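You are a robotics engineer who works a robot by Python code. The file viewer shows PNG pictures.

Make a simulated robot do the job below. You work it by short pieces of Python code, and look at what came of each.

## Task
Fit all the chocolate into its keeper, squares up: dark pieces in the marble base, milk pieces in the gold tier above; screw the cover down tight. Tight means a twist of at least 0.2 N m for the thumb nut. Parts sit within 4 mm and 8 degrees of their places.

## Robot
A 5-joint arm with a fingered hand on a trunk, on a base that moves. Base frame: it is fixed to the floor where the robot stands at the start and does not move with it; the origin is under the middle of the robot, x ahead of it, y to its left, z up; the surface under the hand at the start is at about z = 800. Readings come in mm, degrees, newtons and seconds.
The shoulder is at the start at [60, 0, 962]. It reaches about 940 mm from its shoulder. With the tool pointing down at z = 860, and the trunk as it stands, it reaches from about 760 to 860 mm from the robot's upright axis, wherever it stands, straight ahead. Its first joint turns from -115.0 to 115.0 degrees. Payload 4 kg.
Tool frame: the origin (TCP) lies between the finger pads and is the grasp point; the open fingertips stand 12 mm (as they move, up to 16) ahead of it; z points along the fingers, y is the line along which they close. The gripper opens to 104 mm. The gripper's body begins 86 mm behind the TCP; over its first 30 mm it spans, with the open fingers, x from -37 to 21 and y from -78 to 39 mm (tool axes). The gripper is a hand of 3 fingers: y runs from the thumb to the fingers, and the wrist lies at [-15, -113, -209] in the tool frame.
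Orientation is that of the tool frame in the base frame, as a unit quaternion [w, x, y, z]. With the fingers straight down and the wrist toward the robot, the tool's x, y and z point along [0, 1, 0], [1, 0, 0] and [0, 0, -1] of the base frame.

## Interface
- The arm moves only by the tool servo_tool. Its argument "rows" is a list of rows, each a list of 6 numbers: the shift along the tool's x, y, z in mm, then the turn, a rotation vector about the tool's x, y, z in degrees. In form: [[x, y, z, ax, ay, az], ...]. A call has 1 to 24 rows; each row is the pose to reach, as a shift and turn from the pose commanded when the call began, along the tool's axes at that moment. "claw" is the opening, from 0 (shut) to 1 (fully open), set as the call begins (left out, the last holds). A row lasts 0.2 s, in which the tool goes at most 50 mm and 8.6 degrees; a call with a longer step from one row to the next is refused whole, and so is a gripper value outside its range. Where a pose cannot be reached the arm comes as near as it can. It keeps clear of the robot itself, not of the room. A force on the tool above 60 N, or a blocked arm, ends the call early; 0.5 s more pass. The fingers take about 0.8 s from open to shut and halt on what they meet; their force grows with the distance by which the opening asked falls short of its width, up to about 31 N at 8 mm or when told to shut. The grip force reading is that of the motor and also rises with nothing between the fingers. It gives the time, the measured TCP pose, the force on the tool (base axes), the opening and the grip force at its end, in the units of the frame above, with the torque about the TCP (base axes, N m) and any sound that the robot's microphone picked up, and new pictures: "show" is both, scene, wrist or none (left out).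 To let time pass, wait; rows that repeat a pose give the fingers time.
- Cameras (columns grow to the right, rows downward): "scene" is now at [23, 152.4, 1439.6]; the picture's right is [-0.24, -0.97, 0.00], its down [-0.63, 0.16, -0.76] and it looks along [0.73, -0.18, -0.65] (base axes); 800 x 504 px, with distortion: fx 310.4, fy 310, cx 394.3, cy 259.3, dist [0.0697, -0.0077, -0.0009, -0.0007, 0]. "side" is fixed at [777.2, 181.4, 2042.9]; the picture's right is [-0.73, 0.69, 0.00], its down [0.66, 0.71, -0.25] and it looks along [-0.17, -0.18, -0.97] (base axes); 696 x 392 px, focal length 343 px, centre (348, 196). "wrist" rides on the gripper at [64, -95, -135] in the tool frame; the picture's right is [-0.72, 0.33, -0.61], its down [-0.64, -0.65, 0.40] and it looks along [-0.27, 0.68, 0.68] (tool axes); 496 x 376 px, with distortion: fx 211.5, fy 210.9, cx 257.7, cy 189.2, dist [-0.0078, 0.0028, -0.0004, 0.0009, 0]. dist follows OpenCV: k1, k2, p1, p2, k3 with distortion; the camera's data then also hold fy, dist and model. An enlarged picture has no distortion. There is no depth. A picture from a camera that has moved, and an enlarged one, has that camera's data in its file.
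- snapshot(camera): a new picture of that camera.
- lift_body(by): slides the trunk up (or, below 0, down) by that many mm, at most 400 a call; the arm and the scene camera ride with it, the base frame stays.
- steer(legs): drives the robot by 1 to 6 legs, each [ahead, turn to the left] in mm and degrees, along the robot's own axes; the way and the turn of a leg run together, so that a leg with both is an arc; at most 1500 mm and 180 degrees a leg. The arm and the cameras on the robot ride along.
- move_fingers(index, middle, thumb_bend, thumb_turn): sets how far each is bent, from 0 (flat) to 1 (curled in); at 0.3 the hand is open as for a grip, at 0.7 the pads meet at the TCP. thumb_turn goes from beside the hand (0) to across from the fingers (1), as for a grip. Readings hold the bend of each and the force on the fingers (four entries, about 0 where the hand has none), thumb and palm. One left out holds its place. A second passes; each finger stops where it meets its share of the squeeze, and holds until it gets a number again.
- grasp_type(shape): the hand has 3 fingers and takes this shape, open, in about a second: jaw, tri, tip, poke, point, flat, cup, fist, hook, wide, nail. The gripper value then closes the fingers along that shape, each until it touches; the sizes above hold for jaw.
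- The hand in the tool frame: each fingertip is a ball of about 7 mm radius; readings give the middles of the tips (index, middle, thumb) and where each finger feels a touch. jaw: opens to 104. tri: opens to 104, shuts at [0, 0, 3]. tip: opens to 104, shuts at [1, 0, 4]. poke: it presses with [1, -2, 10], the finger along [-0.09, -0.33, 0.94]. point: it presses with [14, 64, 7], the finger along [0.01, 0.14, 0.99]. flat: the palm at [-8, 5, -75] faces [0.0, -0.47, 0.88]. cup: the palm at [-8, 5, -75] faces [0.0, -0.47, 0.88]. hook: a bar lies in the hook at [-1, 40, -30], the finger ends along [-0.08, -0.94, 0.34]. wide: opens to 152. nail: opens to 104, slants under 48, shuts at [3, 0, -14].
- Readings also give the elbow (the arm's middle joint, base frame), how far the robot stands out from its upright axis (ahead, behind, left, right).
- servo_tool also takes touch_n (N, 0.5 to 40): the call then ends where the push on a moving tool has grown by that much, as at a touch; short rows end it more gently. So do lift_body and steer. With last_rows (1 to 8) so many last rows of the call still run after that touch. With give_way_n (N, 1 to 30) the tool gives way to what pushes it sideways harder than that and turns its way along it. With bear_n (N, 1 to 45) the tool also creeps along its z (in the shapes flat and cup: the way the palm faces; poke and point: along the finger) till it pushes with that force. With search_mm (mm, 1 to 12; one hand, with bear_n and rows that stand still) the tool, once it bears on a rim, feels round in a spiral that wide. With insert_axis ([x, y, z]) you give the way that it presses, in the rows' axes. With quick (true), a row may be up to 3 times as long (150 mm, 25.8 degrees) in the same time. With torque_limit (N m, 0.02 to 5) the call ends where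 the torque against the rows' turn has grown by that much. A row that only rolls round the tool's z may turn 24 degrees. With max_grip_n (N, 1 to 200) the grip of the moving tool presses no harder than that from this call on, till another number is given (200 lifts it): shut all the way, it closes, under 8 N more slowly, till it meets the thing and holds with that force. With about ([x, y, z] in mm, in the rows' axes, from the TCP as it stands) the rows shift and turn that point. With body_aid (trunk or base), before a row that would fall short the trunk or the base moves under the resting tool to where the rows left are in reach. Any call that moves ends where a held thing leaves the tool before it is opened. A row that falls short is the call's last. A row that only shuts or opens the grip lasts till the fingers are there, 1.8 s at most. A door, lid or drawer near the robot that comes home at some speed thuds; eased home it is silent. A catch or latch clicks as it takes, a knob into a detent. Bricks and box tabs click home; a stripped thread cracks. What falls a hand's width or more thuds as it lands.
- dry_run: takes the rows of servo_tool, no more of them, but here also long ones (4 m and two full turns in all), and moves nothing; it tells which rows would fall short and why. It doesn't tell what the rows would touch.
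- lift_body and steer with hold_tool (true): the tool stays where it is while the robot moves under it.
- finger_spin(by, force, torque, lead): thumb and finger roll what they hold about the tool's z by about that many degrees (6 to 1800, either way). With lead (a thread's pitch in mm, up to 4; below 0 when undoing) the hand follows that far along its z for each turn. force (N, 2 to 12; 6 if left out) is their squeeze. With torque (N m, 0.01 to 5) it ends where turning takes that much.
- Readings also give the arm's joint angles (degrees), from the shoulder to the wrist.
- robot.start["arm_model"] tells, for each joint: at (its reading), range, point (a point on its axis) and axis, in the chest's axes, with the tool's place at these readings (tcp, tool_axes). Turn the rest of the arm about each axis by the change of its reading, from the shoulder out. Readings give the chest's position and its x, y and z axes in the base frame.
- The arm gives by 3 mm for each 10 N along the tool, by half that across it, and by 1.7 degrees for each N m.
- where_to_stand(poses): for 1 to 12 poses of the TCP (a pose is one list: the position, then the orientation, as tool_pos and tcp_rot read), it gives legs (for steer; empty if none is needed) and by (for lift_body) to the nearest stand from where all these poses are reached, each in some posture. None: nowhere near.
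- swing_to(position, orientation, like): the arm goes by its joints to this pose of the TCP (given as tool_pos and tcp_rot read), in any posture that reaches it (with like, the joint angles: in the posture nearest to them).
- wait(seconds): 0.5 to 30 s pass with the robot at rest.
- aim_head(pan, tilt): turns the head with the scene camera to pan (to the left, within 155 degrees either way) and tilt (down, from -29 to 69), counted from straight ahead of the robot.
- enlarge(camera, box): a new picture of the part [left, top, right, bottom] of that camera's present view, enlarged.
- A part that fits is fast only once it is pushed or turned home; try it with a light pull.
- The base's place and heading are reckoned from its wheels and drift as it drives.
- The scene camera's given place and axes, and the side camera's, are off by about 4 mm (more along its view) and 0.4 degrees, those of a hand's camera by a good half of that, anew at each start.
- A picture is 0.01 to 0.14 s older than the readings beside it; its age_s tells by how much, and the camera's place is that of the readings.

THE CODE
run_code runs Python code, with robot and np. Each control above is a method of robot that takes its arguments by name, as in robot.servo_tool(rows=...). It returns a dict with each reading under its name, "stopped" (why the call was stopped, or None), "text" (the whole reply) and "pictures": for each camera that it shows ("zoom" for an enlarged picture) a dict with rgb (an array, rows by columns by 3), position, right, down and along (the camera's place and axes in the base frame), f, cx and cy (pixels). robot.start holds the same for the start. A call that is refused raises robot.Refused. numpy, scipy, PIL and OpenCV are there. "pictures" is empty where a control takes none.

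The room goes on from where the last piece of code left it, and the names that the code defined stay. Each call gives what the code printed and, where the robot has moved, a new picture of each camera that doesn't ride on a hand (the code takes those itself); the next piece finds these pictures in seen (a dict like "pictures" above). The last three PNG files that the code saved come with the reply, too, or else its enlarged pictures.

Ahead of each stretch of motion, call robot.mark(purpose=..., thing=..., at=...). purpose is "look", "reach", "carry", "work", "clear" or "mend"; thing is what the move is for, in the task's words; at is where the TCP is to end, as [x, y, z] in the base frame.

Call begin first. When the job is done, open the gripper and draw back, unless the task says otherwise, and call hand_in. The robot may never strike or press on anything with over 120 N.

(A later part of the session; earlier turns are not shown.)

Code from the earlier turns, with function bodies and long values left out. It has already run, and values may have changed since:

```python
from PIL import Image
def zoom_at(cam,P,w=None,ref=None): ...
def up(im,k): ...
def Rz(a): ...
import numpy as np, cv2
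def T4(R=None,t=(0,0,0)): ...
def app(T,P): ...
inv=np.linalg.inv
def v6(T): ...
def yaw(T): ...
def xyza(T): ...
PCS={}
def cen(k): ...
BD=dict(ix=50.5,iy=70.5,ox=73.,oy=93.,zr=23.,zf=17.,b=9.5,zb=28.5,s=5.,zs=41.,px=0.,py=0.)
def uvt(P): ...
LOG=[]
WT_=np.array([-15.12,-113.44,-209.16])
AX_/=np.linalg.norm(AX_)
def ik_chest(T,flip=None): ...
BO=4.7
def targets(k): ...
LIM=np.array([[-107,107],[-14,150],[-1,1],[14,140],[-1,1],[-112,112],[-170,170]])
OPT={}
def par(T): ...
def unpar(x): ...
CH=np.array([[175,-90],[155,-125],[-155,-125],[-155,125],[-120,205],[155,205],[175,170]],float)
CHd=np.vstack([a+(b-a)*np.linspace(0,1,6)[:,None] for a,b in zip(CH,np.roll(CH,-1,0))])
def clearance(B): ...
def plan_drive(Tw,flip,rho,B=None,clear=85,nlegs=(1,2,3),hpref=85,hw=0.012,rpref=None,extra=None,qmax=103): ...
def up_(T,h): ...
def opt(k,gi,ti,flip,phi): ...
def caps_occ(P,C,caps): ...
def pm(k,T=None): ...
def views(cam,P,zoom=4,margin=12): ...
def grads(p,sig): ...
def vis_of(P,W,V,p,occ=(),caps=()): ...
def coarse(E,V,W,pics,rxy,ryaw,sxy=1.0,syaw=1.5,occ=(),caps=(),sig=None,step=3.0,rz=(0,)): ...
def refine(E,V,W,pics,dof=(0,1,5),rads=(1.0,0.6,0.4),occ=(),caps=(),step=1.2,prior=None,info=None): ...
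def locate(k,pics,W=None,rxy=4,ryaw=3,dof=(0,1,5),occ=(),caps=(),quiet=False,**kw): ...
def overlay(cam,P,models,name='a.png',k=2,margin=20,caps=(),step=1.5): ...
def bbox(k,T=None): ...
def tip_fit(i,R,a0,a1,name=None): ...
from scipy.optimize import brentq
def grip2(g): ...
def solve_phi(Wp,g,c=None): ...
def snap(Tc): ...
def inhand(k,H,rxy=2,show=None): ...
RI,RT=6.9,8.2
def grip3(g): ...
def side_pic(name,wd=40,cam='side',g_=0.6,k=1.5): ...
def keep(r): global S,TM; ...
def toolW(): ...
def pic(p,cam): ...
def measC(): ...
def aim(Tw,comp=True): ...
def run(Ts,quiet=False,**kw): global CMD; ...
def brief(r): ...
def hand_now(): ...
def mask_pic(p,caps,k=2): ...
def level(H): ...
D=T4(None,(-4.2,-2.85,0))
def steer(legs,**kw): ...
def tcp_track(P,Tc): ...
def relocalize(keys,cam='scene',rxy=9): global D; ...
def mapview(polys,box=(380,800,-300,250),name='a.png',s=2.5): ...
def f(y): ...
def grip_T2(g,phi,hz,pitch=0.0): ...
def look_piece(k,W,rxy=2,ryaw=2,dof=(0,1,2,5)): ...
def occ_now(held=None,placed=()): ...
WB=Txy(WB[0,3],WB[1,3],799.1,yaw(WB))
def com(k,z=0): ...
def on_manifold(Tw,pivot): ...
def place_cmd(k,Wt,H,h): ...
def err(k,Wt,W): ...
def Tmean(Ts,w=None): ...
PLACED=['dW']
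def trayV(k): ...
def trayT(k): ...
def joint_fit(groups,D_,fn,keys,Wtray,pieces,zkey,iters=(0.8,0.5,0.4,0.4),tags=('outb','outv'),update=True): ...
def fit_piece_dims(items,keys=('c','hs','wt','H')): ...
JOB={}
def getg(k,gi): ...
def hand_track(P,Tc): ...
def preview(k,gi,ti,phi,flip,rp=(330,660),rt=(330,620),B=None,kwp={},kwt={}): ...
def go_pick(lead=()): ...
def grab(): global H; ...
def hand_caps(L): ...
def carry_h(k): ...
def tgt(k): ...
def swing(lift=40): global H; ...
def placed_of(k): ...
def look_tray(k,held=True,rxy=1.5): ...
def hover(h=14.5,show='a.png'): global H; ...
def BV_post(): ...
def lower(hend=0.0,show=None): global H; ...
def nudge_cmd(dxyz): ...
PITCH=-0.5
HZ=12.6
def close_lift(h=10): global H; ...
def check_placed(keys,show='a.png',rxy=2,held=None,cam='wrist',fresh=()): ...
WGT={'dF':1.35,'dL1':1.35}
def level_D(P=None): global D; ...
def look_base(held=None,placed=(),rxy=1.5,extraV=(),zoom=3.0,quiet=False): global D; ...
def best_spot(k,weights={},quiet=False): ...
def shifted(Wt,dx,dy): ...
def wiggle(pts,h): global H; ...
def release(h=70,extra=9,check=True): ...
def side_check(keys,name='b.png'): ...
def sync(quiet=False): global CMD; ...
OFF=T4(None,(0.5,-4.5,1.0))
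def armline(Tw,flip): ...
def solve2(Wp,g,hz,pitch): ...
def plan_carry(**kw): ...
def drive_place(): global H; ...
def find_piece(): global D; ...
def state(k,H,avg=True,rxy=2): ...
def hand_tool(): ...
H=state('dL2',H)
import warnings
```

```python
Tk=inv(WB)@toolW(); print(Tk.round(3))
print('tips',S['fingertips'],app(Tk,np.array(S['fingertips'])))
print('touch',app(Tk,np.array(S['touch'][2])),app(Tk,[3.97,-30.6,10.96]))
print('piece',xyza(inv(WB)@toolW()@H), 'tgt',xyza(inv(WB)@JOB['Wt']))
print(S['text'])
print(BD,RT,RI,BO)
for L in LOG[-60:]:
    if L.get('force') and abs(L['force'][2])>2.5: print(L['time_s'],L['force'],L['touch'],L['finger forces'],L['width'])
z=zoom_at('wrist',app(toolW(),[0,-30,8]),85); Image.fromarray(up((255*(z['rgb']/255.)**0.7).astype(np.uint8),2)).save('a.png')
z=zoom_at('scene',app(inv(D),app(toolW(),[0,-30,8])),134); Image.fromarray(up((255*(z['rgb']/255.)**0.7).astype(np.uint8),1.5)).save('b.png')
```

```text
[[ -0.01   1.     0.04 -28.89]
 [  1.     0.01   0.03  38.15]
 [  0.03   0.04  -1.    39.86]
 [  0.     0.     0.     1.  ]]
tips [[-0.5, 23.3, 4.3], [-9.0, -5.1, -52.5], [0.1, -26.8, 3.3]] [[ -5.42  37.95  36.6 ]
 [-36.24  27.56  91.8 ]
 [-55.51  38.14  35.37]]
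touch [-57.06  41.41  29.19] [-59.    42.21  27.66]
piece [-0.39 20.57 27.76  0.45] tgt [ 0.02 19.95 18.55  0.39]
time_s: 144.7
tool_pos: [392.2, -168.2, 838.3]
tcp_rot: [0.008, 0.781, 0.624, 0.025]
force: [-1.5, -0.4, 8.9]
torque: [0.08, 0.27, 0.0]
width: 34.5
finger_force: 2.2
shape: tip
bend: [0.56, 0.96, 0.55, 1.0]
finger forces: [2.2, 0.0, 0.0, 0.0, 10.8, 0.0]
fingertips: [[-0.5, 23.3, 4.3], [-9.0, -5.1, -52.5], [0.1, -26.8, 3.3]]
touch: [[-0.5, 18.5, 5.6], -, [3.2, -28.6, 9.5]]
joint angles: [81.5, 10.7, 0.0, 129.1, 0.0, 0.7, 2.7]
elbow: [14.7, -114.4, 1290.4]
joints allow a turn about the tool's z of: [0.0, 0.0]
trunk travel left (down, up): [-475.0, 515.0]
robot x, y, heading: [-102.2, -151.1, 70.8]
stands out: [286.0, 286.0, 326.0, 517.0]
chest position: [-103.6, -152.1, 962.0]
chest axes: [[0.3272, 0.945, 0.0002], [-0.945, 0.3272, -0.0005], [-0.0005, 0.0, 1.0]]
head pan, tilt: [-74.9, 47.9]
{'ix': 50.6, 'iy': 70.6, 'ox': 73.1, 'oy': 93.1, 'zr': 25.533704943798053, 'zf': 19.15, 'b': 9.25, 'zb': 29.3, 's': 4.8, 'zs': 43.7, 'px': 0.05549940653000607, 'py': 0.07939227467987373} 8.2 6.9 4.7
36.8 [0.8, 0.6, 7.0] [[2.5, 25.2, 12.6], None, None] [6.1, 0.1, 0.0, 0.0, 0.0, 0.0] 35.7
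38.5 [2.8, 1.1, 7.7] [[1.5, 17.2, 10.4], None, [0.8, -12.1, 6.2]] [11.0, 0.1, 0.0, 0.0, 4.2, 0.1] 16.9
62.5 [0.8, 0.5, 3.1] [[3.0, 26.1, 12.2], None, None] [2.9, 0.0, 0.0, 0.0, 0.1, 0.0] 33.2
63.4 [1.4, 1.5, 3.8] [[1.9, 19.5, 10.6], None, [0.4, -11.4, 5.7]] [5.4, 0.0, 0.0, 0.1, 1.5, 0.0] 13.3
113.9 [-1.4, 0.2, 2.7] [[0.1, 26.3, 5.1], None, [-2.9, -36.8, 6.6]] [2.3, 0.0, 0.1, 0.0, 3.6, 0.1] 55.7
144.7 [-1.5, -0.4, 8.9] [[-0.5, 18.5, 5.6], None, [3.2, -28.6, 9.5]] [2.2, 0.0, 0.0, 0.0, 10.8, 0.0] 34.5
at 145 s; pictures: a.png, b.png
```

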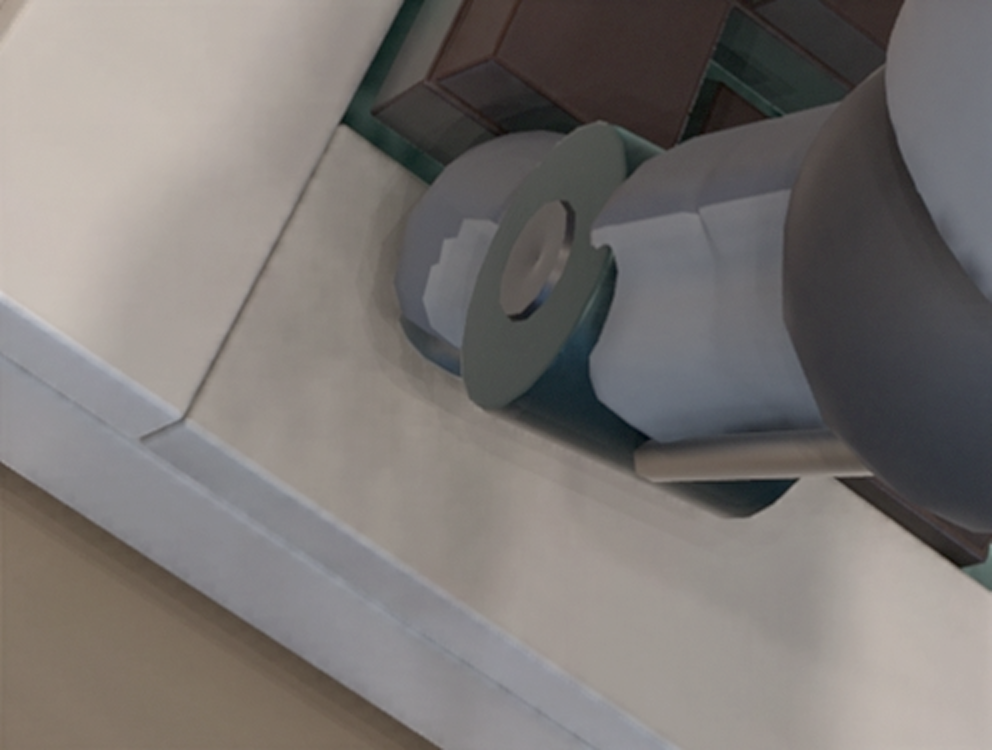

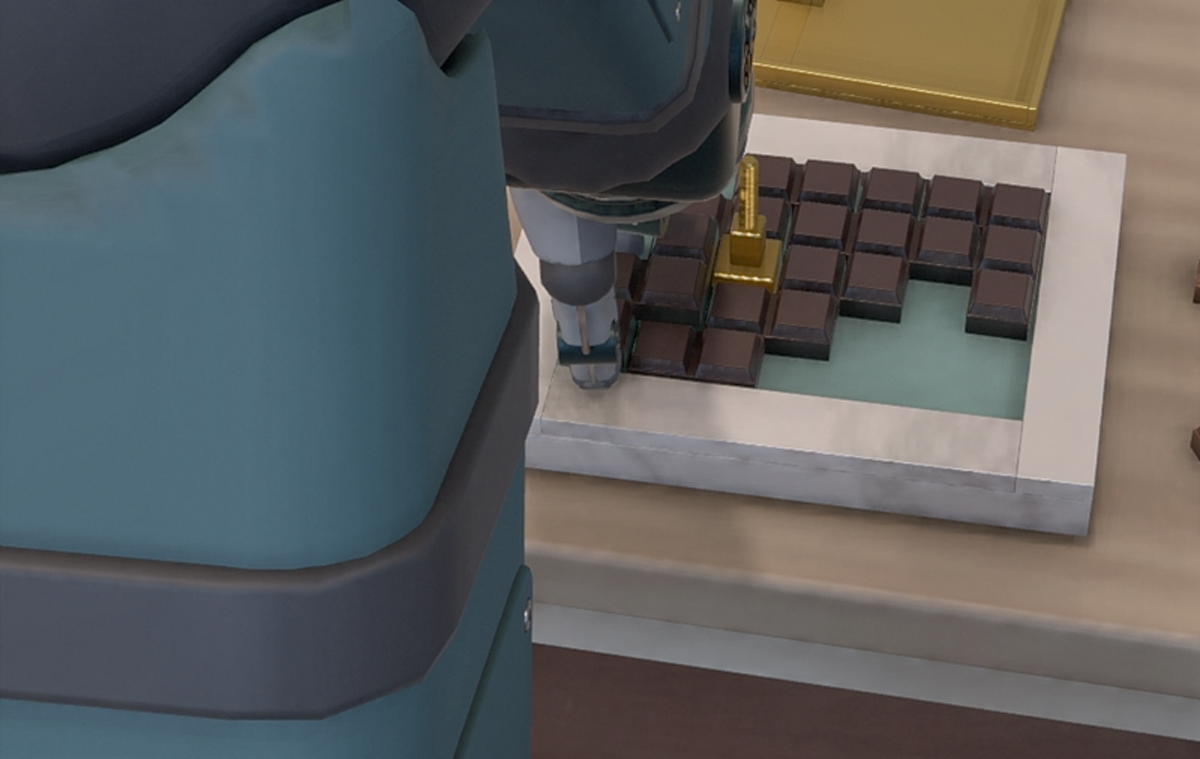

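```python
r=run([nudge_cmd([0.25,-0.3,1.6]),nudge_cmd([0.45,-0.6,2.9])]); H=state('dS2',H); look_tray('dS2'); print(err('dS2',JOB['Wt'],toolW()@H), xyza(inv(WB)@toolW()@H))
```

```text
t 145.4 stop None F [0.1, 1.1, 1.9] w 34.5 grip 2.2 ff [2.5, 0.0, 0.0, 0.0, 4.3, 0.0] q [81.6, 10.5, 0.0, 129.1, 0.0, 0.8, 2.6] touch [[-0.4, 18.7, 4.7], None, [1.7, -25.3, 6.1]]
   track err (world) [ 1.94 -4.51 -2.62] [-0.2  -0.26 -0.15]
   t 145.4 com in tool [-8.07  9.07  6.22] rot [ 0.95 -0.47 -0.16] z 826.2 inl 0.92/354 w 34.5 F 2.2 2.5 4.3
   base seen off by [-2.41 -0.22  0.18 -0.14] tilt [0.03 0.03] q 0.00 inl 0.91 n 711
[ 0.35 -0.26  8.32  0.17  0.05 -0.14] [ 0.34 19.63 26.82  0.25]
at 145 s; pictures: scene, side, 945_zoom.png, 946_zoom.png, 947_zoom.png
```

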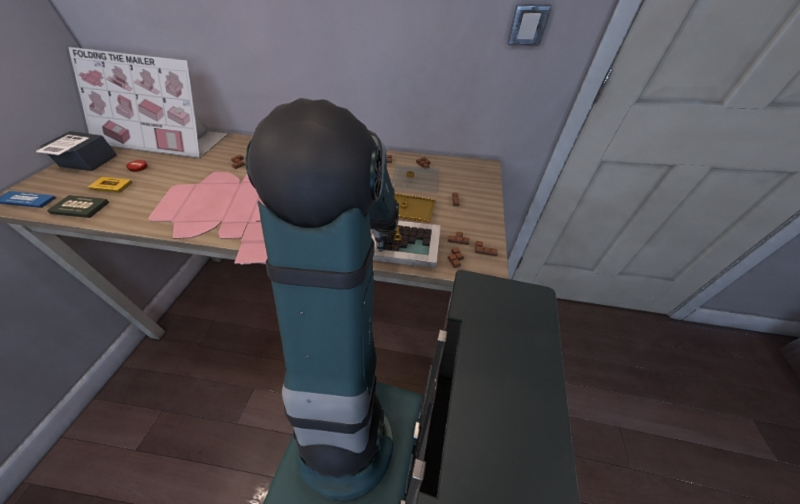

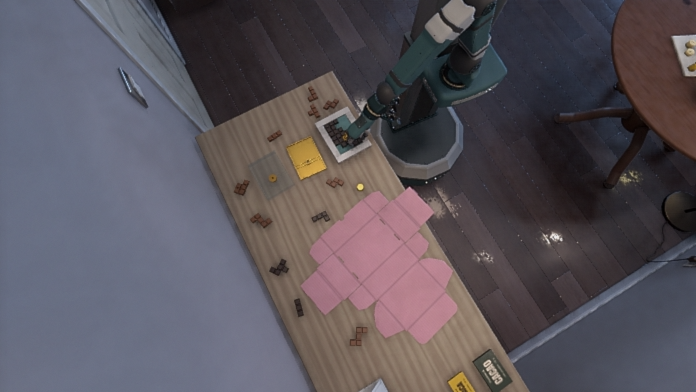

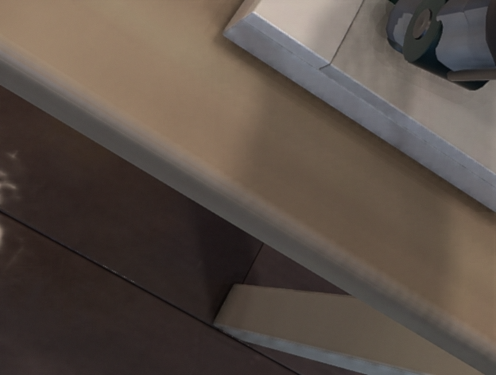

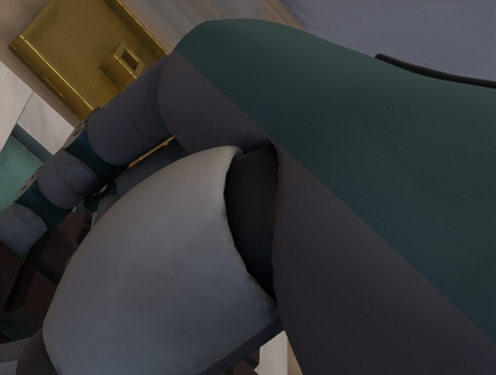

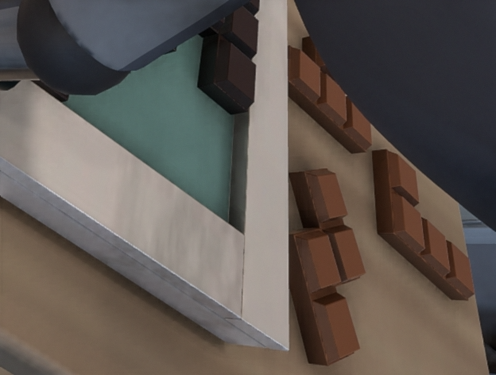

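```python
release(h=62)
```

```text
t 147.8 stop None F [0.2, 0.4, 0.6] w 46.3 grip 0.1 ff [0.1, 0.0, 0.0, 0.1, 0.0, 0.0] q [81.6, 3.2, 0.0, 125.9, 0.0, 11.1, 2.5] touch None
   track err (world) [ 3.16 -4.41 -3.32] [-0.35 -0.26 -0.21]
   base seen off by [ 1.99  0.57 -0.61  0.04] tilt [0.07 0.09] q 0.00 inl 0.90 n 808
   dW err [-1.13 -0.51  0.  ] inl 0.53 n 182 | free [-2.17  1.71  3.41  2.36 -1.01  0.91] inl 0.59
   dS1 err [1.02 0.02 0.23] inl 0.60 n 281 | free [ 1.27 -0.27 -0.27 -0.99  0.13 -0.29] inl 0.71
   dX not seen
   dL2 err [-0.59 -0.46 -2.17] inl 0.79 n 77 | free [-3.11  3.96  4.79  2.05 -0.69 -1.17] inl 0.90
   dS2 err [ 0.38 -0.49 -0.28] inl 0.68 n 390 | free [-0.66 -0.05  1.6  -0.3   0.99 -0.54] inl 0.77
at 148 s; pictures: scene, side, a.png
```

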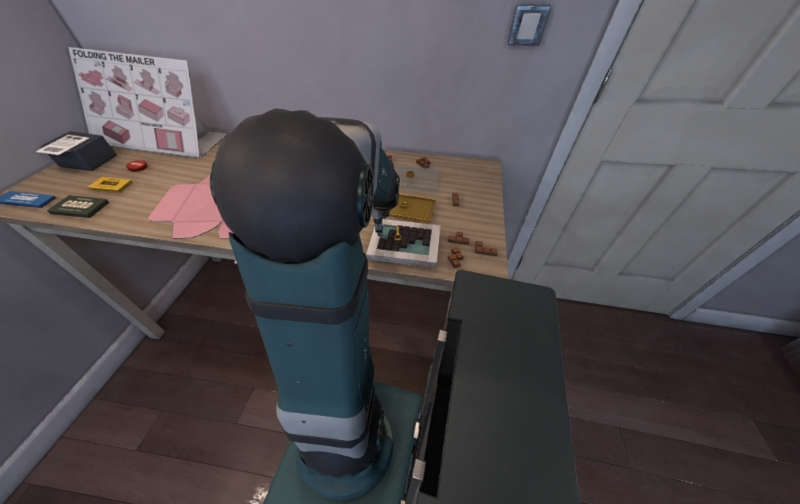

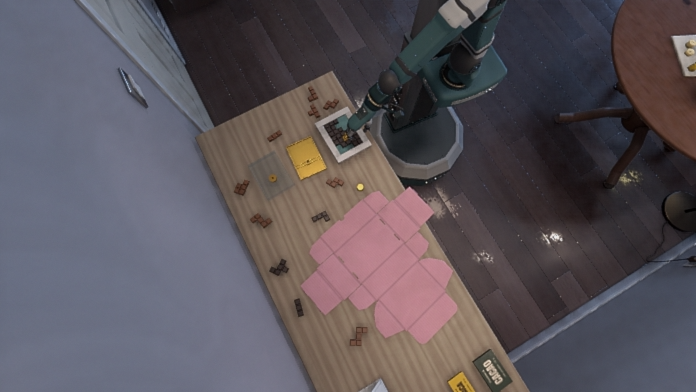

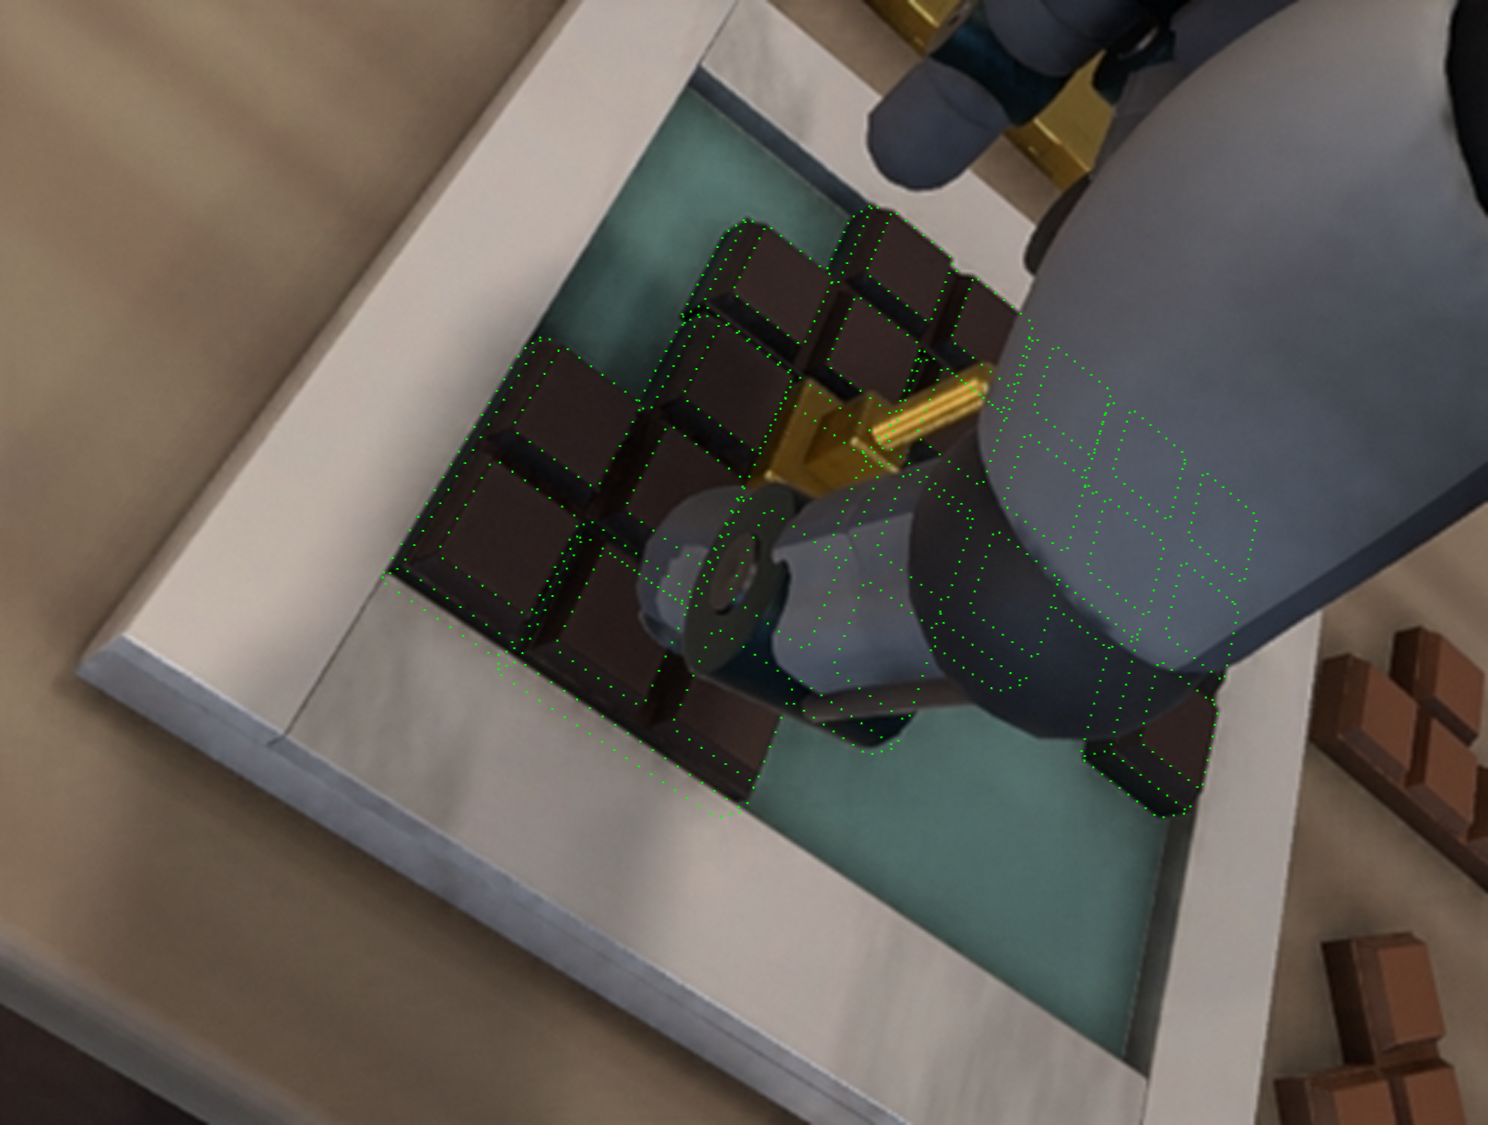

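```python
def gam(z,g=0.6,k=2): return up((255*(z['rgb']/255.)**g).astype(np.uint8),k)
z=zoom_at('wrist',app(inv(D)@WB,[-25,25,28]),110); Image.fromarray(gam(z,0.55,2.5)).save('a.png')
z=zoom_at('scene',app(inv(D)@WB,[0,-10,28]),100); Image.fromarray(gam(z,0.6,1.6)).save('b.png')
side_check(PLACED,'c.png')
```

```text
side dW [-1.57 -0.24  0.5 ] was [-1.13 -0.51  0.  ] inl 1.00 n 14
   side dS1 [0.7  0.15 0.24] was [1.02 0.02 0.23] inl 0.48 n 192
   side dX [ 0.12 -0.14 -0.68] was [ 0.37 -0.22 -0.62] inl 0.65 n 221
   side dL2 [-0.83 -0.03 -1.52] was [-0.53 -0.05 -1.78] inl 0.47 n 192
   side dS2 [ 0.01 -0.63 -0.44] was [ 0.38 -0.49 -0.28] inl 0.78 n 149
at 148 s; pictures: a.png, b.png, c.png
```

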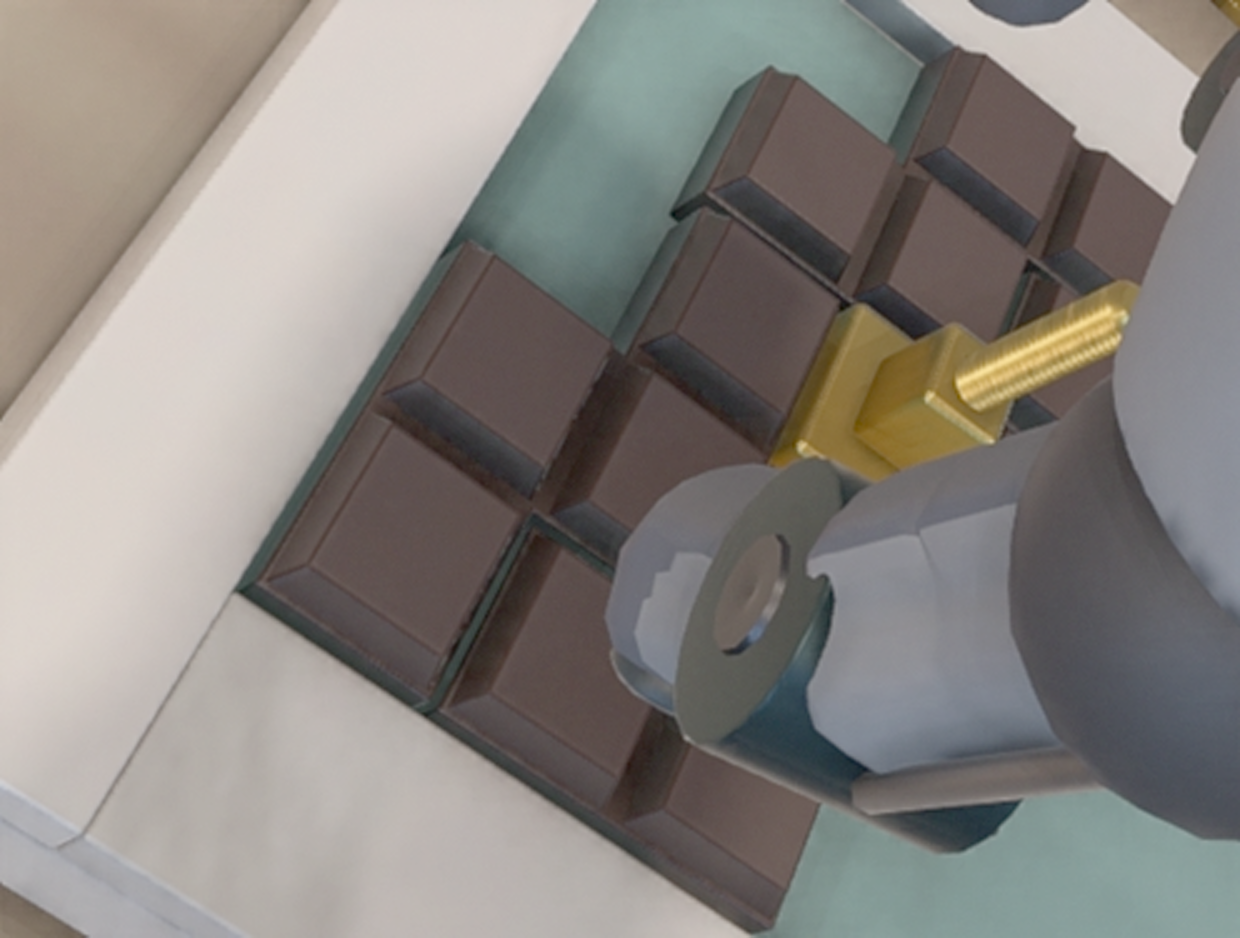

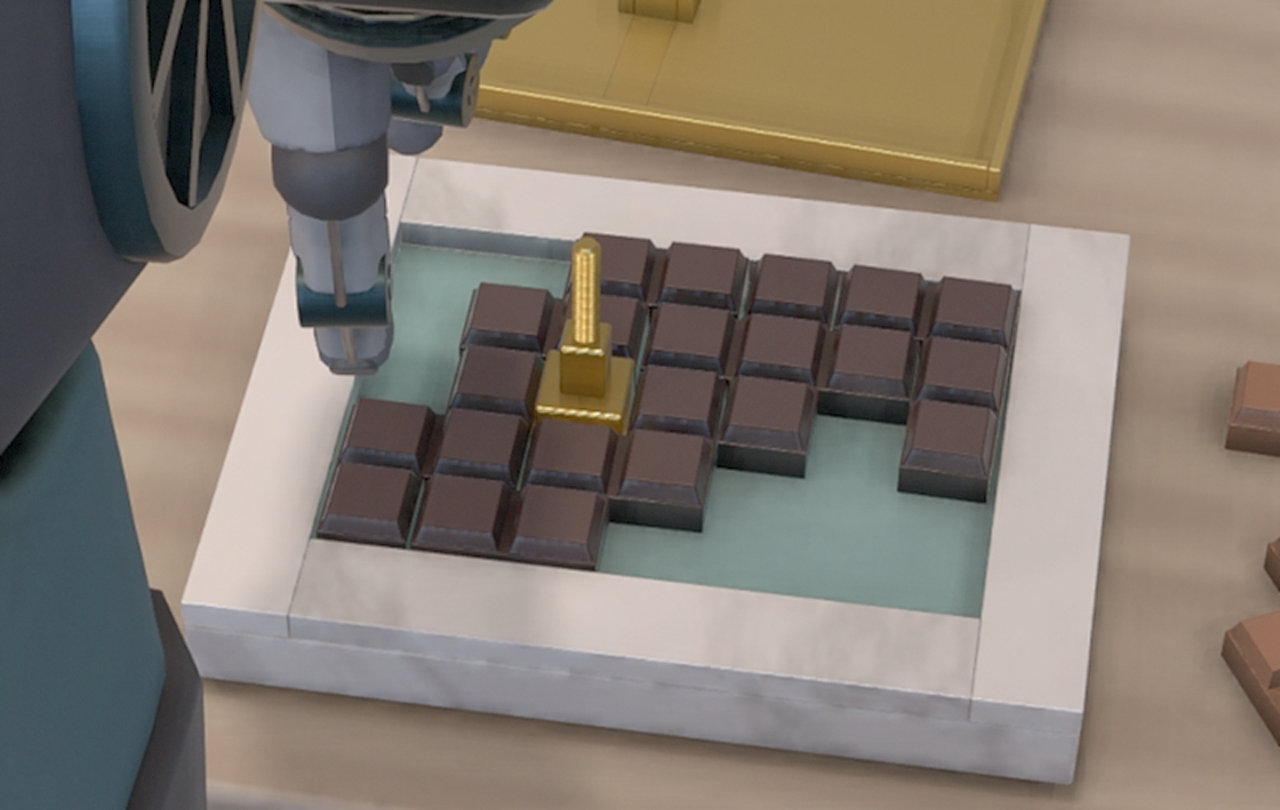

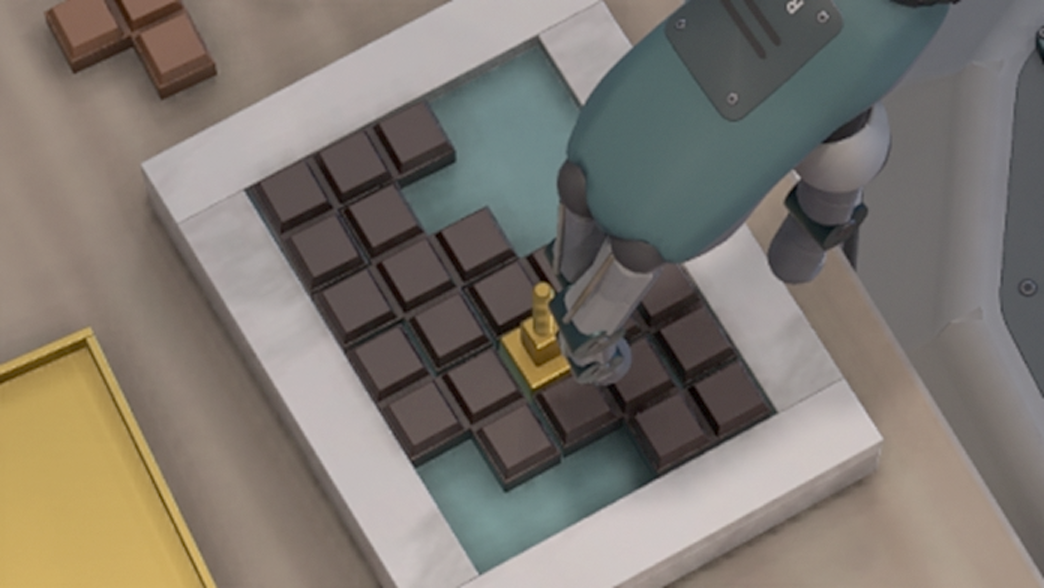

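```python
def set_err(k,dx,dy,da):
    Wt=min((trayT(k)@T for T in targets(k)),key=lambda T:np.linalg.norm(v6(inv(T)@PCS[k]['T']))); c=app(Wt,com(k))
    PCS[k]['T']=T4(None,c+trayT(k)[:3,:3]@[dx,dy,0])@T4(Rz(da))@T4(None,-c)@Wt
set_err('dW',0.33,-0.2,0.5); set_err('dS1',0.6,0.2,0.4); set_err('dS2',0.1,-0.55,-0.35)
check_placed(['dW','dS1','dS2'],show=None,rxy=0)
k='dL1'; g=getg(k,0); print(g)
ph,Tg=solve2(PCS[k]['T'],g,HZ,PITCH); print('from here phi',ph,par(aim(Tg)),ik_chest(aim(Tg))[0])
for phi in (ph,10,-10):
    print('--',phi)
    try:
        a,b=preview('dL1',0,0,phi,True,rp=(330,683),rt=(330,610),kwp=dict(nlegs=(1,),clear=75),kwt=dict(nlegs=(1,),clear=75))
        Tt=WB@targets(k)[0]@grip_T2(g,phi,HZ,PITCH); Tc=inv(b['C'])@Tt@OFF; print(par(Tc),ik_chest(snap(Tc))[0],ik_chest(snap(up_(Tc,64)))[0])
    except Exception as e: print('fail',e)
print(AX_,WT_,LIM)
```

```text
dW err [ 0.33 -0.39  0.41] inl 0.72 n 174 | free [-0.62  0.34  0.58  0.69  1.97  0.47] inl 0.75
   dS1 err [ 1.03 -0.02  0.17] inl 0.64 n 273 | free [ 1.38 -0.31 -0.38 -0.74 -0.04 -0.28] inl 0.68
   dS2 err [ 0.41 -0.52 -0.24] inl 0.65 n 381 | free [-0.59 -0.02  1.52  0.02  0.93 -0.41] inl 0.73
{'a': array([-57.72,   4.  ]), 'b': array([16.42,  4.  ]), 'kind': 'flat', 'L': np.float64(74.14), 'off': np.float64(1.0)}
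from here phi 12.443720098101847 [ 773.63  -67.63 -145.31  141.12   20.62] [69.6  56.85  0.   55.3   0.   28.97 20.62]
-- 12.443720098101847
dL1 flat L 74 post clear 27
legs [[2.5, 0.01]] end [ -68. -175.   85.] rho 644 q1 70 az 15.2 clear 179 cost 1.2
legs [[23.4, -107.8]] end [ -51. -164.  -23.] rho 610 q1 -40 az 17.0 clear 168 cost 18.7
   hand u max 749 v max 163
[ 483.59   36.44 -132.46  219.24 -160.08] [ -39.55   48.29    0.     69.17    0.    101.78 -160.08] [ -39.55   44.32    0.     65.52    0.    109.41 -160.08]
-- 10
dL1 flat L 74 post clear 27
legs [[46.0, 0.16]] end [ -64. -131.   85.] rho 633 q1 73 az 12.3 clear 179 cost 1.4
legs [[22.7, -128.46]] end [ -47. -125.  -43.] rho 610 q1 -57 az 14.0 clear 139 cost 25.2
   hand u max 749 v max 169
[ 486.9    54.23 -132.49  218.63 -163.85] [ -57.1    48.12    0.     69.08    0.    101.44 -163.85] [ -57.1    44.21    0.     65.33    0.    109.11 -163.85]
-- -10
dL1 flat L 74 post clear 17
legs [[394.9, -0.96]] end [-32. 216.  84.] rho 601 q1 98 az -13.4 clear 179 cost 2.8
   hand u max 749 v max 217
fail 'NoneType' object is not subscriptable
[0.  0.6 0.8] [ -15.12 -113.44 -209.16] [[-107  107]
 [ -14  150]
 [  -1    1]
 [  14  140]
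 [  -1    1]
 [-112  112]
 [-170  170]]
at 148 s; pictures: 973_zoom.png, 974_zoom.png
```

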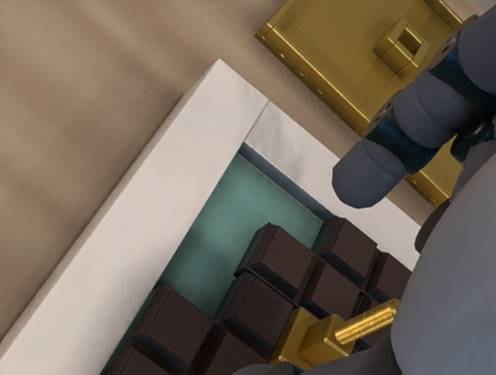

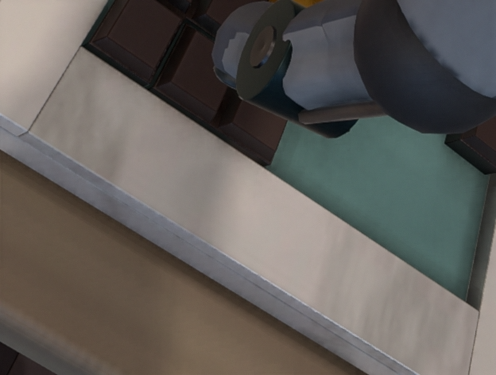

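```python
def qs(rho,z,pit,roll):
    T=unpar(np.array([rho,-70,z,pit,roll])); q=ik_chest(T)[0]; return None if q is None else q[[1,3,5]].round(0)
for lift in (0,80,120,160,200,260):
    print('lift',lift)
    for rt_ in (520,560,580):
        print('   flipped tcp r',rt_,qs(rt_,-132-lift,219.2,-160),qs(rt_,-70-lift,219.2,-160),qs(rt_,-30-lift,219.2,-160))
    for rt_ in (440,800,815,830):
        print('   normal tcp r',rt_,qs(rt_,-150-lift,141.1,20),qs(rt_,-70-lift,141.1,20))
print(robot.start['arm_model'])
for k in PCS:
    if k not in PLACED: print(k,uvt(cen(k)).round(0),round(yaw(PCS[k]['T']),1))
```

```text
lift 0
   flipped tcp r 520 [ 56.  55. 108.] [ 53.  51. 116.] [ 52.  46. 122.]
   flipped tcp r 560 [ 69.  30. 120.] None None
   flipped tcp r 580 None None None
   normal tcp r 440 [  9. 138.  -6.] [ -2. 134.   9.]
   normal tcp r 800 [64. 41. 35.] [62. 33. 46.]
   normal tcp r 815 [71. 29. 41.] None
   normal tcp r 830 None None
lift 80
   flipped tcp r 520 [ 62.  57. 100.] [ 57.  56. 106.] [ 55.  54. 111.]
   flipped tcp r 560 [ 74.  33. 112.] [ 70.  31. 118.] [ 69.  27. 124.]
   flipped tcp r 580 None None None
   normal tcp r 440 [ 23. 139. -21.] [  9. 138.  -6.]
   normal tcp r 800 [71. 42. 28.] [64. 41. 35.]
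   normal tcp r 815 [77. 31. 34.] [71. 29. 41.]
   normal tcp r 830 None None
lift 120
   flipped tcp r 520 [66. 56. 97.] [ 60.  57. 102.] [ 57.  56. 106.]
   flipped tcp r 560 [ 78.  31. 110.] [ 72.  33. 114.] [ 70.  31. 118.]
   flipped tcp r 580 None None None
   normal tcp r 440 [ 31. 138. -28.] [ 16. 139. -14.]
   normal tcp r 800 [75. 40. 25.] [67. 43. 31.]
   normal tcp r 815 [82. 27. 32.] [73. 31. 37.]
   normal tcp r 830 None None
lift 160
   flipped tcp r 520 [71. 54. 95.] [64. 56. 99.] [ 60.  57. 102.]
   flipped tcp r 560 [ 84.  27. 109.] [ 76.  33. 111.] [ 72.  33. 114.]
   flipped tcp r 580 None None None
   normal tcp r 440 [ 39. 136. -34.] [ 23. 139. -21.]
   normal tcp r 800 [81. 37. 24.] [71. 42. 28.]
   normal tcp r 815 [90. 18. 33.] [77. 31. 34.]
   normal tcp r 830 None None
lift 200
   flipped tcp r 520 [76. 50. 93.] [68. 55. 96.] [64. 56. 99.]
   flipped tcp r 560 None [ 81.  30. 109.] [ 76.  33. 111.]
   flipped tcp r 580 None None None
   normal tcp r 440 [ 47. 133. -38.] [ 31. 138. -28.]
   normal tcp r 800 [87. 30. 24.] [75. 40. 25.]
   normal tcp r 815 None [82. 27. 32.]
   normal tcp r 830 None None
lift 260
   flipped tcp r 520 [85. 42. 92.] [76. 51. 93.] [70. 54. 95.]
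   flipped tcp r 560 None None [ 84.  27. 109.]
   flipped tcp r 580 None None None
   normal tcp r 440 [ 58. 127. -44.] [ 43. 134. -36.]
   normal tcp r 800 None [84. 34. 24.]
   normal tcp r 815 None None
   normal tcp r 830 None None
{'at': [34.0, 20.76, 0.0, 81.29, 0.0, 40.95, 0.31], 'range': [[-112.0, 112.0], [-18.0, 155.0], [0.0, 0.0], [2.0, 147.0], [0.0, 0.0], [-115.0, 115.0], [-172.0, 172.0]], 'point': [[60.0, 0.0, -99.9], [60.0, 0.0, 0.1], [89.9, -20.2, 95.3], [188.6, -86.8, 304.2], [287.1, -153.2, 317.0], [482.6, -285.1, 266.7], [517.6, -308.6, 210.8]], 'axis': [[0.0, 0.0, -1.0], [0.5592, 0.829, 0.0], [0.0, 0.0, 0.0], [0.5592, 0.829, 0.0], [0.0, 0.0, 0.0], [0.5592, 0.829, 0.0], [0.499, -0.3366, -0.7986]], 'slides': [False, False, False, False, False, False, False], 'tcp': [585.3, -335.9, 57.6], 'tool_axes': [[0.5628, 0.8266, 0.0033], [0.8266, -0.5628, 0.0001], [0.002, 0.0026, -1.0]]}
dI [891. 357.] -25.8
dF [890. 206.] 21.7
dL1 [675. 114.] -14.8
mZ1 [756. 538.] -44.3
mZ2 [874.  19.] -3.1
mP [ 884. -129.] 28.2
mI [ 684. -258.] -7.4
mS1 [568.  23.] 16.1
mS2 [ 426. -272.] 16.0
mT [ 501. -277.] -16.2
mL [ 471. -348.] -16.7
at 148 s; pictures: none, as the robot has not moved
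```

```python
print(CHd.min(0),CHd.max(0),len(CHd)); print(CH if 'CH' in globals() else None)
for hd in (0,20,40,60,70,80,85,90,100,110,120):
    u=brentq(lambda u:clearance(np.array([u,0,hd]))[0]-60,-300,300); print(hd,'u %.0f shoulder u %.0f'%(u,u+60*np.cos(np.radians(hd))))
z=robot.enlarge(camera='side',box=[330,0,562,200])['pictures']['zoom']; Image.fromarray(gam(z,0.5,2)).save('a.png')
for k in OPT:
    if k not in PLACED:
        print(k)
        for o in OPT[k]: print('    ',o)
```

```text
690], 'rt': [300, 310, 320, 330, 340, 350, 360, 370, 380, 390, 400, 410, 420, 430, 440, 450, 460, 470, 480, 490, 500, 510, 520, 530, 540, 550, 560, 570, 580, 590, 600, 610, 620, 630, 640, 650, 660, 670, 680], 'Wp': array([ 274.59, -353.04, 1014.14]), 'dp': array([ 0.73, -0.68]), 'Wt': array([ 282.36,  -84.66, 1047.54]), 'dt': array([ 0.74, -0.67]), 'cl': np.float64(13.419292923936286), 'ow': ('rim', 'mZ1')}
     {'gi': 2, 'g': {'a': array([-34.7, -18. ]), 'b': array([ -5.3, -18. ]), 'kind': 'flat', 'L': np.float64(29.400000000000002), 'off': np.float64(3.0)}, 'phi': -20, 'ti': 0, 'flip': False, 'Ap': np.float64(-24.092329959740624), 'At': np.float64(-23.24122980999053), 'rp': [310, 320, 330, 340, 350, 360, 370, 380, 390, 400, 410, 420, 430, 440, 450, 460, 470, 480, 490, 500, 510, 520, 530, 540, 550, 560, 570, 580, 590, 600, 610, 620, 630, 640, 650, 660, 670, 680, 690], 'rt': [300, 310, 320, 330, 340, 350, 360, 370, 380, 390, 400, 410, 420, 430, 440, 450, 460, 470, 480, 490, 500, 510, 520, 530, 540, 550, 560, 570, 580, 590, 600, 610, 620, 630, 640, 650, 660, 670, 680], 'Wp': array([ 270.31, -370.32, 1020.09]), 'dp': array([ 0.78, -0.62]), 'Wt': array([ 278.34, -102.  , 1053.49]), 'dt': array([ 0.79, -0.61]), 'cl': np.float64(11.024437475134924), 'ow': ('rim', 'mZ1')}
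     {'gi': 2, 'g': {'a': array([-34.7, -18. ]), 'b': array([ -5.3, -18. ]), 'kind': 'flat', 'L': np.float64(29.400000000000002), 'off': np.float64(3.0)}, 'phi': -15, 'ti': 0, 'flip': False, 'Ap': np.float64(-18.636680470961977), 'At': np.float64(-17.78558032121188), 'rp': [310, 320, 330, 340, 350, 360, 370, 380, 390, 400, 410, 420, 430, 440, 450, 460, 470, 480, 490, 500, 510, 520, 530, 540, 550, 560, 570, 580, 590, 600, 610, 620, 630, 640, 650, 660, 670, 680], 'rt': [300, 310, 320, 330, 340, 350, 360, 370, 380, 390, 400, 410, 420, 430, 440, 450, 460, 470, 480, 490, 500, 510, 520, 530, 540, 550, 560, 570, 580, 590, 600, 610, 620, 630, 640, 650, 660, 670, 680], 'Wp': array([ 265.92, -388.04, 1024.46]), 'dp': array([ 0.84, -0.54]), 'Wt': array([ 274.21, -119.79, 1057.86]), 'dt': array([ 0.85, -0.53]), 'cl': np.float64(8.642331685097606), 'ow': ('rim', 'mZ1')}
     {'gi': 2, 'g': {'a': array([-34.7, -18. ]), 'b': array([ -5.3, -18. ]), 'kind': 'flat', 'L': np.float64(29.400000000000002), 'off': np.float64(3.0)}, 'phi': -10, 'ti': 0, 'flip': False, 'Ap': np.float64(-12.65849161988487), 'At': np.float64(-11.807391470134775), 'rp': [310, 320, 330, 340, 350, 360, 370, 380, 390, 400, 410, 420, 430, 440, 450, 460, 470, 480, 490, 500, 510, 520, 530, 540, 550, 560, 570, 580, 590, 600, 610, 620, 630, 640, 650, 660, 670, 680], 'rt': [300, 310, 320, 330, 340, 350, 360, 370, 380, 390, 400, 410, 420, 430, 440, 450, 460, 470, 480, 490, 500, 510, 520, 530, 540, 550, 560, 570, 580, 590, 600, 610, 620, 630, 640, 650, 660, 670, 680], 'Wp': array([ 261.45, -406.07, 1027.23]), 'dp': array([ 0.89, -0.45]), 'Wt': array([ 270.01, -137.87, 1060.63]), 'dt': array([ 0.9 , -0.44]), 'cl': np.float64(6.2991636554954304), 'ow': ('rim', 'mZ1')}
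     {'gi': 2, 'g': {'a': array([-34.7, -18. ]), 'b': array([ -5.3, -18. ]), 'kind': 'flat', 'L': np.float64(29.400000000000002), 'off': np.float64(3.0)}, 'phi': -5, 'ti': 0, 'flip': False, 'Ap': np.float64(-6.280449729043937), 'At': np.float64(-5.4293495792938415), 'rp': [310, 320, 330, 340, 350, 360, 370, 380, 390, 400, 410, 420, 430, 440, 450, 460, 470, 480, 490, 500, 510, 520, 530, 540, 550, 560, 570, 580, 590, 600, 610, 620, 630, 640, 650, 660, 670, 680], 'rt': [300, 310, 320, 330, 340, 350, 360, 370, 380, 390, 400, 410, 420, 430, 440, 450, 460, 470, 480, 490, 500, 510, 520, 530, 540, 550, 560, 570, 580, 590, 600, 610, 620, 630, 640, 650, 660, 670, 680], 'Wp': array([ 256.94, -424.26, 1028.37]), 'dp': array([ 0.94, -0.35]), 'Wt': array([ 265.77, -156.13, 1061.77]), 'dt': array([ 0.94, -0.34]), 'cl': np.float64(4.0324776135035165), 'ow': ('rim', 'mZ1')}
     {'gi': 2, 'g': {'a': array([-34.7, -18. ]), 'b': array([ -5.3, -18. ]), 'kind': 'flat', 'L': np.float64(29.400000000000002), 'off': np.float64(3.0)}, 'phi': 0, 'ti': 0, 'flip': False, 'Ap': np.float64(0.3158276437506231), 'At': np.float64(1.1669277935007187), 'rp': [310, 320, 330, 340, 350, 360, 370, 380, 390, 400, 410, 420, 430, 440, 450, 460, 470, 480, 490, 500, 510, 520, 530, 540, 550, 560, 570, 580, 590, 600, 610, 620, 630, 640, 650, 660, 670, 680], 'rt': [300, 310, 320, 330, 340, 350, 360, 370, 380, 390, 400, 410, 420, 430, 440, 450, 460, 470, 480, 490, 500, 510, 520, 530, 540, 550, 560, 570, 580, 590, 600, 610, 620, 630, 640, 650, 660, 670, 680], 'Wp': array([ 252.43, -442.47, 1027.87]), 'dp': array([ 0.97, -0.24]), 'Wt': array([ 261.53, -174.41, 1061.27]), 'dt': array([ 0.97, -0.23]), 'cl': np.float64(1.898322053170956), 'ow': ('rim', 'mZ1')}
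     {'gi': 4, 'g': {'a': array([-16. , -54.7]), 'b': array([-16. ,  14.7]), 'kind': 'flat', 'L': np.float64(69.4), 'off': np.float64(1.0)}, 'phi': -35, 'ti': 0, 'flip': False, 'Ap': np.float64(53.04395487498175), 'At': np.float64(53.89505502473182), 'rp': [310, 320, 330, 340, 350, 360, 370, 380, 390, 400, 410, 420, 430, 440, 450, 460, 470, 480, 490, 500, 510, 520, 530, 540, 550, 560, 570, 580, 590, 600, 610, 620, 630, 640, 650, 660, 670, 680, 690], 'rt': [300, 310, 320, 330, 340, 350, 360, 370, 380, 390, 400, 410, 420, 430, 440, 450, 460, 470, 480, 490, 500, 510, 520, 530, 540, 550, 560, 570, 580, 590, 600, 610, 620, 630, 640, 650, 660, 670, 680], 'Wp': array([ 234.8 , -541.46,  997.72]), 'dp': array([0.78, 0.63]), 'Wt': array([ 245.37, -273.64, 1031.12]), 'dt': array([0.77, 0.64]), 'cl': np.float64(26.11316275900524), 'ow': ('mZ1', 'rim')}
     {'gi': 4, 'g': {'a': array([-16. , -54.7]), 'b': array([-16. ,  14.7]), 'kind': 'flat', 'L': np.float64(69.4), 'off': np.float64(1.0)}, 'phi': -30, 'ti': 0, 'flip': False, 'Ap': np.float64(56.755562567872346), 'At': np.float64(57.60666271762244), 'rp': [310, 320, 330, 340, 350, 360, 370, 380, 390, 400, 410, 420, 430, 440, 450, 460, 470, 480, 490, 500, 510, 520, 530, 540, 550, 560, 570, 580, 590, 600, 610, 620, 630, 640, 650, 660, 670, 680, 690], 'rt': [330, 340, 350, 360, 370, 380, 390, 400, 410, 420, 430, 440, 450, 460, 470, 480, 490, 500, 510, 520, 530, 540, 550, 560, 570, 580, 590, 600, 610, 620, 630, 640, 650, 660, 670, 680], 'Wp': array([ 250.82, -545.43, 1006.67]), 'dp': array([0.74, 0.68]), 'Wt': array([ 261.45, -277.38, 1040.07]), 'dt': array([0.73, 0.69]), 'cl': np.float64(26.082037723272983), 'ow': ('mZ1', 'rim')}
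     {'gi': 4, 'g': {'a': array([-16. , -54.7]), 'b': array([-16. ,  14.7]), 'kind': 'flat', 'L': np.float64(69.4), 'off': np.float64(1.0)}, 'phi': -25, 'ti': 0, 'flip': False, 'Ap': np.float64(61.03520263015659), 'At': np.float64(61.88630277990666), 'rp': [310, 320, 330, 340, 350, 360, 370, 380, 390, 400, 410, 420, 430, 440, 450, 460, 470, 480, 490, 500, 510, 520, 530, 540, 550, 560, 570, 580, 590, 600, 610, 620, 630, 640, 650, 660, 670, 680, 690], 'rt': [410, 420, 430, 440, 450, 460, 470, 480, 490, 500, 510, 520, 530, 540, 550, 560, 570, 580, 590, 600, 610, 620, 630, 640, 650, 660, 670, 680], 'Wp': array([ 267.53, -549.57, 1014.14]), 'dp': array([0.68, 0.73]), 'Wt': array([ 278.22, -281.27, 1047.54]), 'dt': array([0.67, 0.74]), 'cl': np.float64(26.04891023423012), 'ow': ('mZ1', 'rim')}
     {'gi': 4, 'g': {'a': array([-16. , -54.7]), 'b': array([-16. ,  14.7]), 'kind': 'flat', 'L': np.float64(69.4), 'off': np.float64(1.0)}, 'phi': -20, 'ti': 0, 'flip': False, 'Ap': np.float64(65.90767004025938), 'At': np.float64(66.75877019000944), 'rp': [310, 320, 330, 340, 350, 360, 370, 380, 390, 400, 410, 420, 430, 440, 450, 460, 470, 480, 490, 500, 510, 520, 530, 540, 550, 560, 570, 580, 590, 600, 610, 620, 630, 640, 650, 660, 670, 680, 690], 'rt': [530, 540, 550, 560, 570, 580, 590, 600, 610, 620, 630, 640, 650, 660, 670, 680], 'Wp': array([ 284.82, -553.85, 1020.09]), 'dp': array([0.62, 0.78]), 'Wt': array([ 295.57, -285.3 , 1053.49]), 'dt': array([0.61, 0.79]), 'cl': np.float64(26.014027763513944), 'ow': ('mZ1', 'rim')}
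at 148 s; pictures: a.png
```

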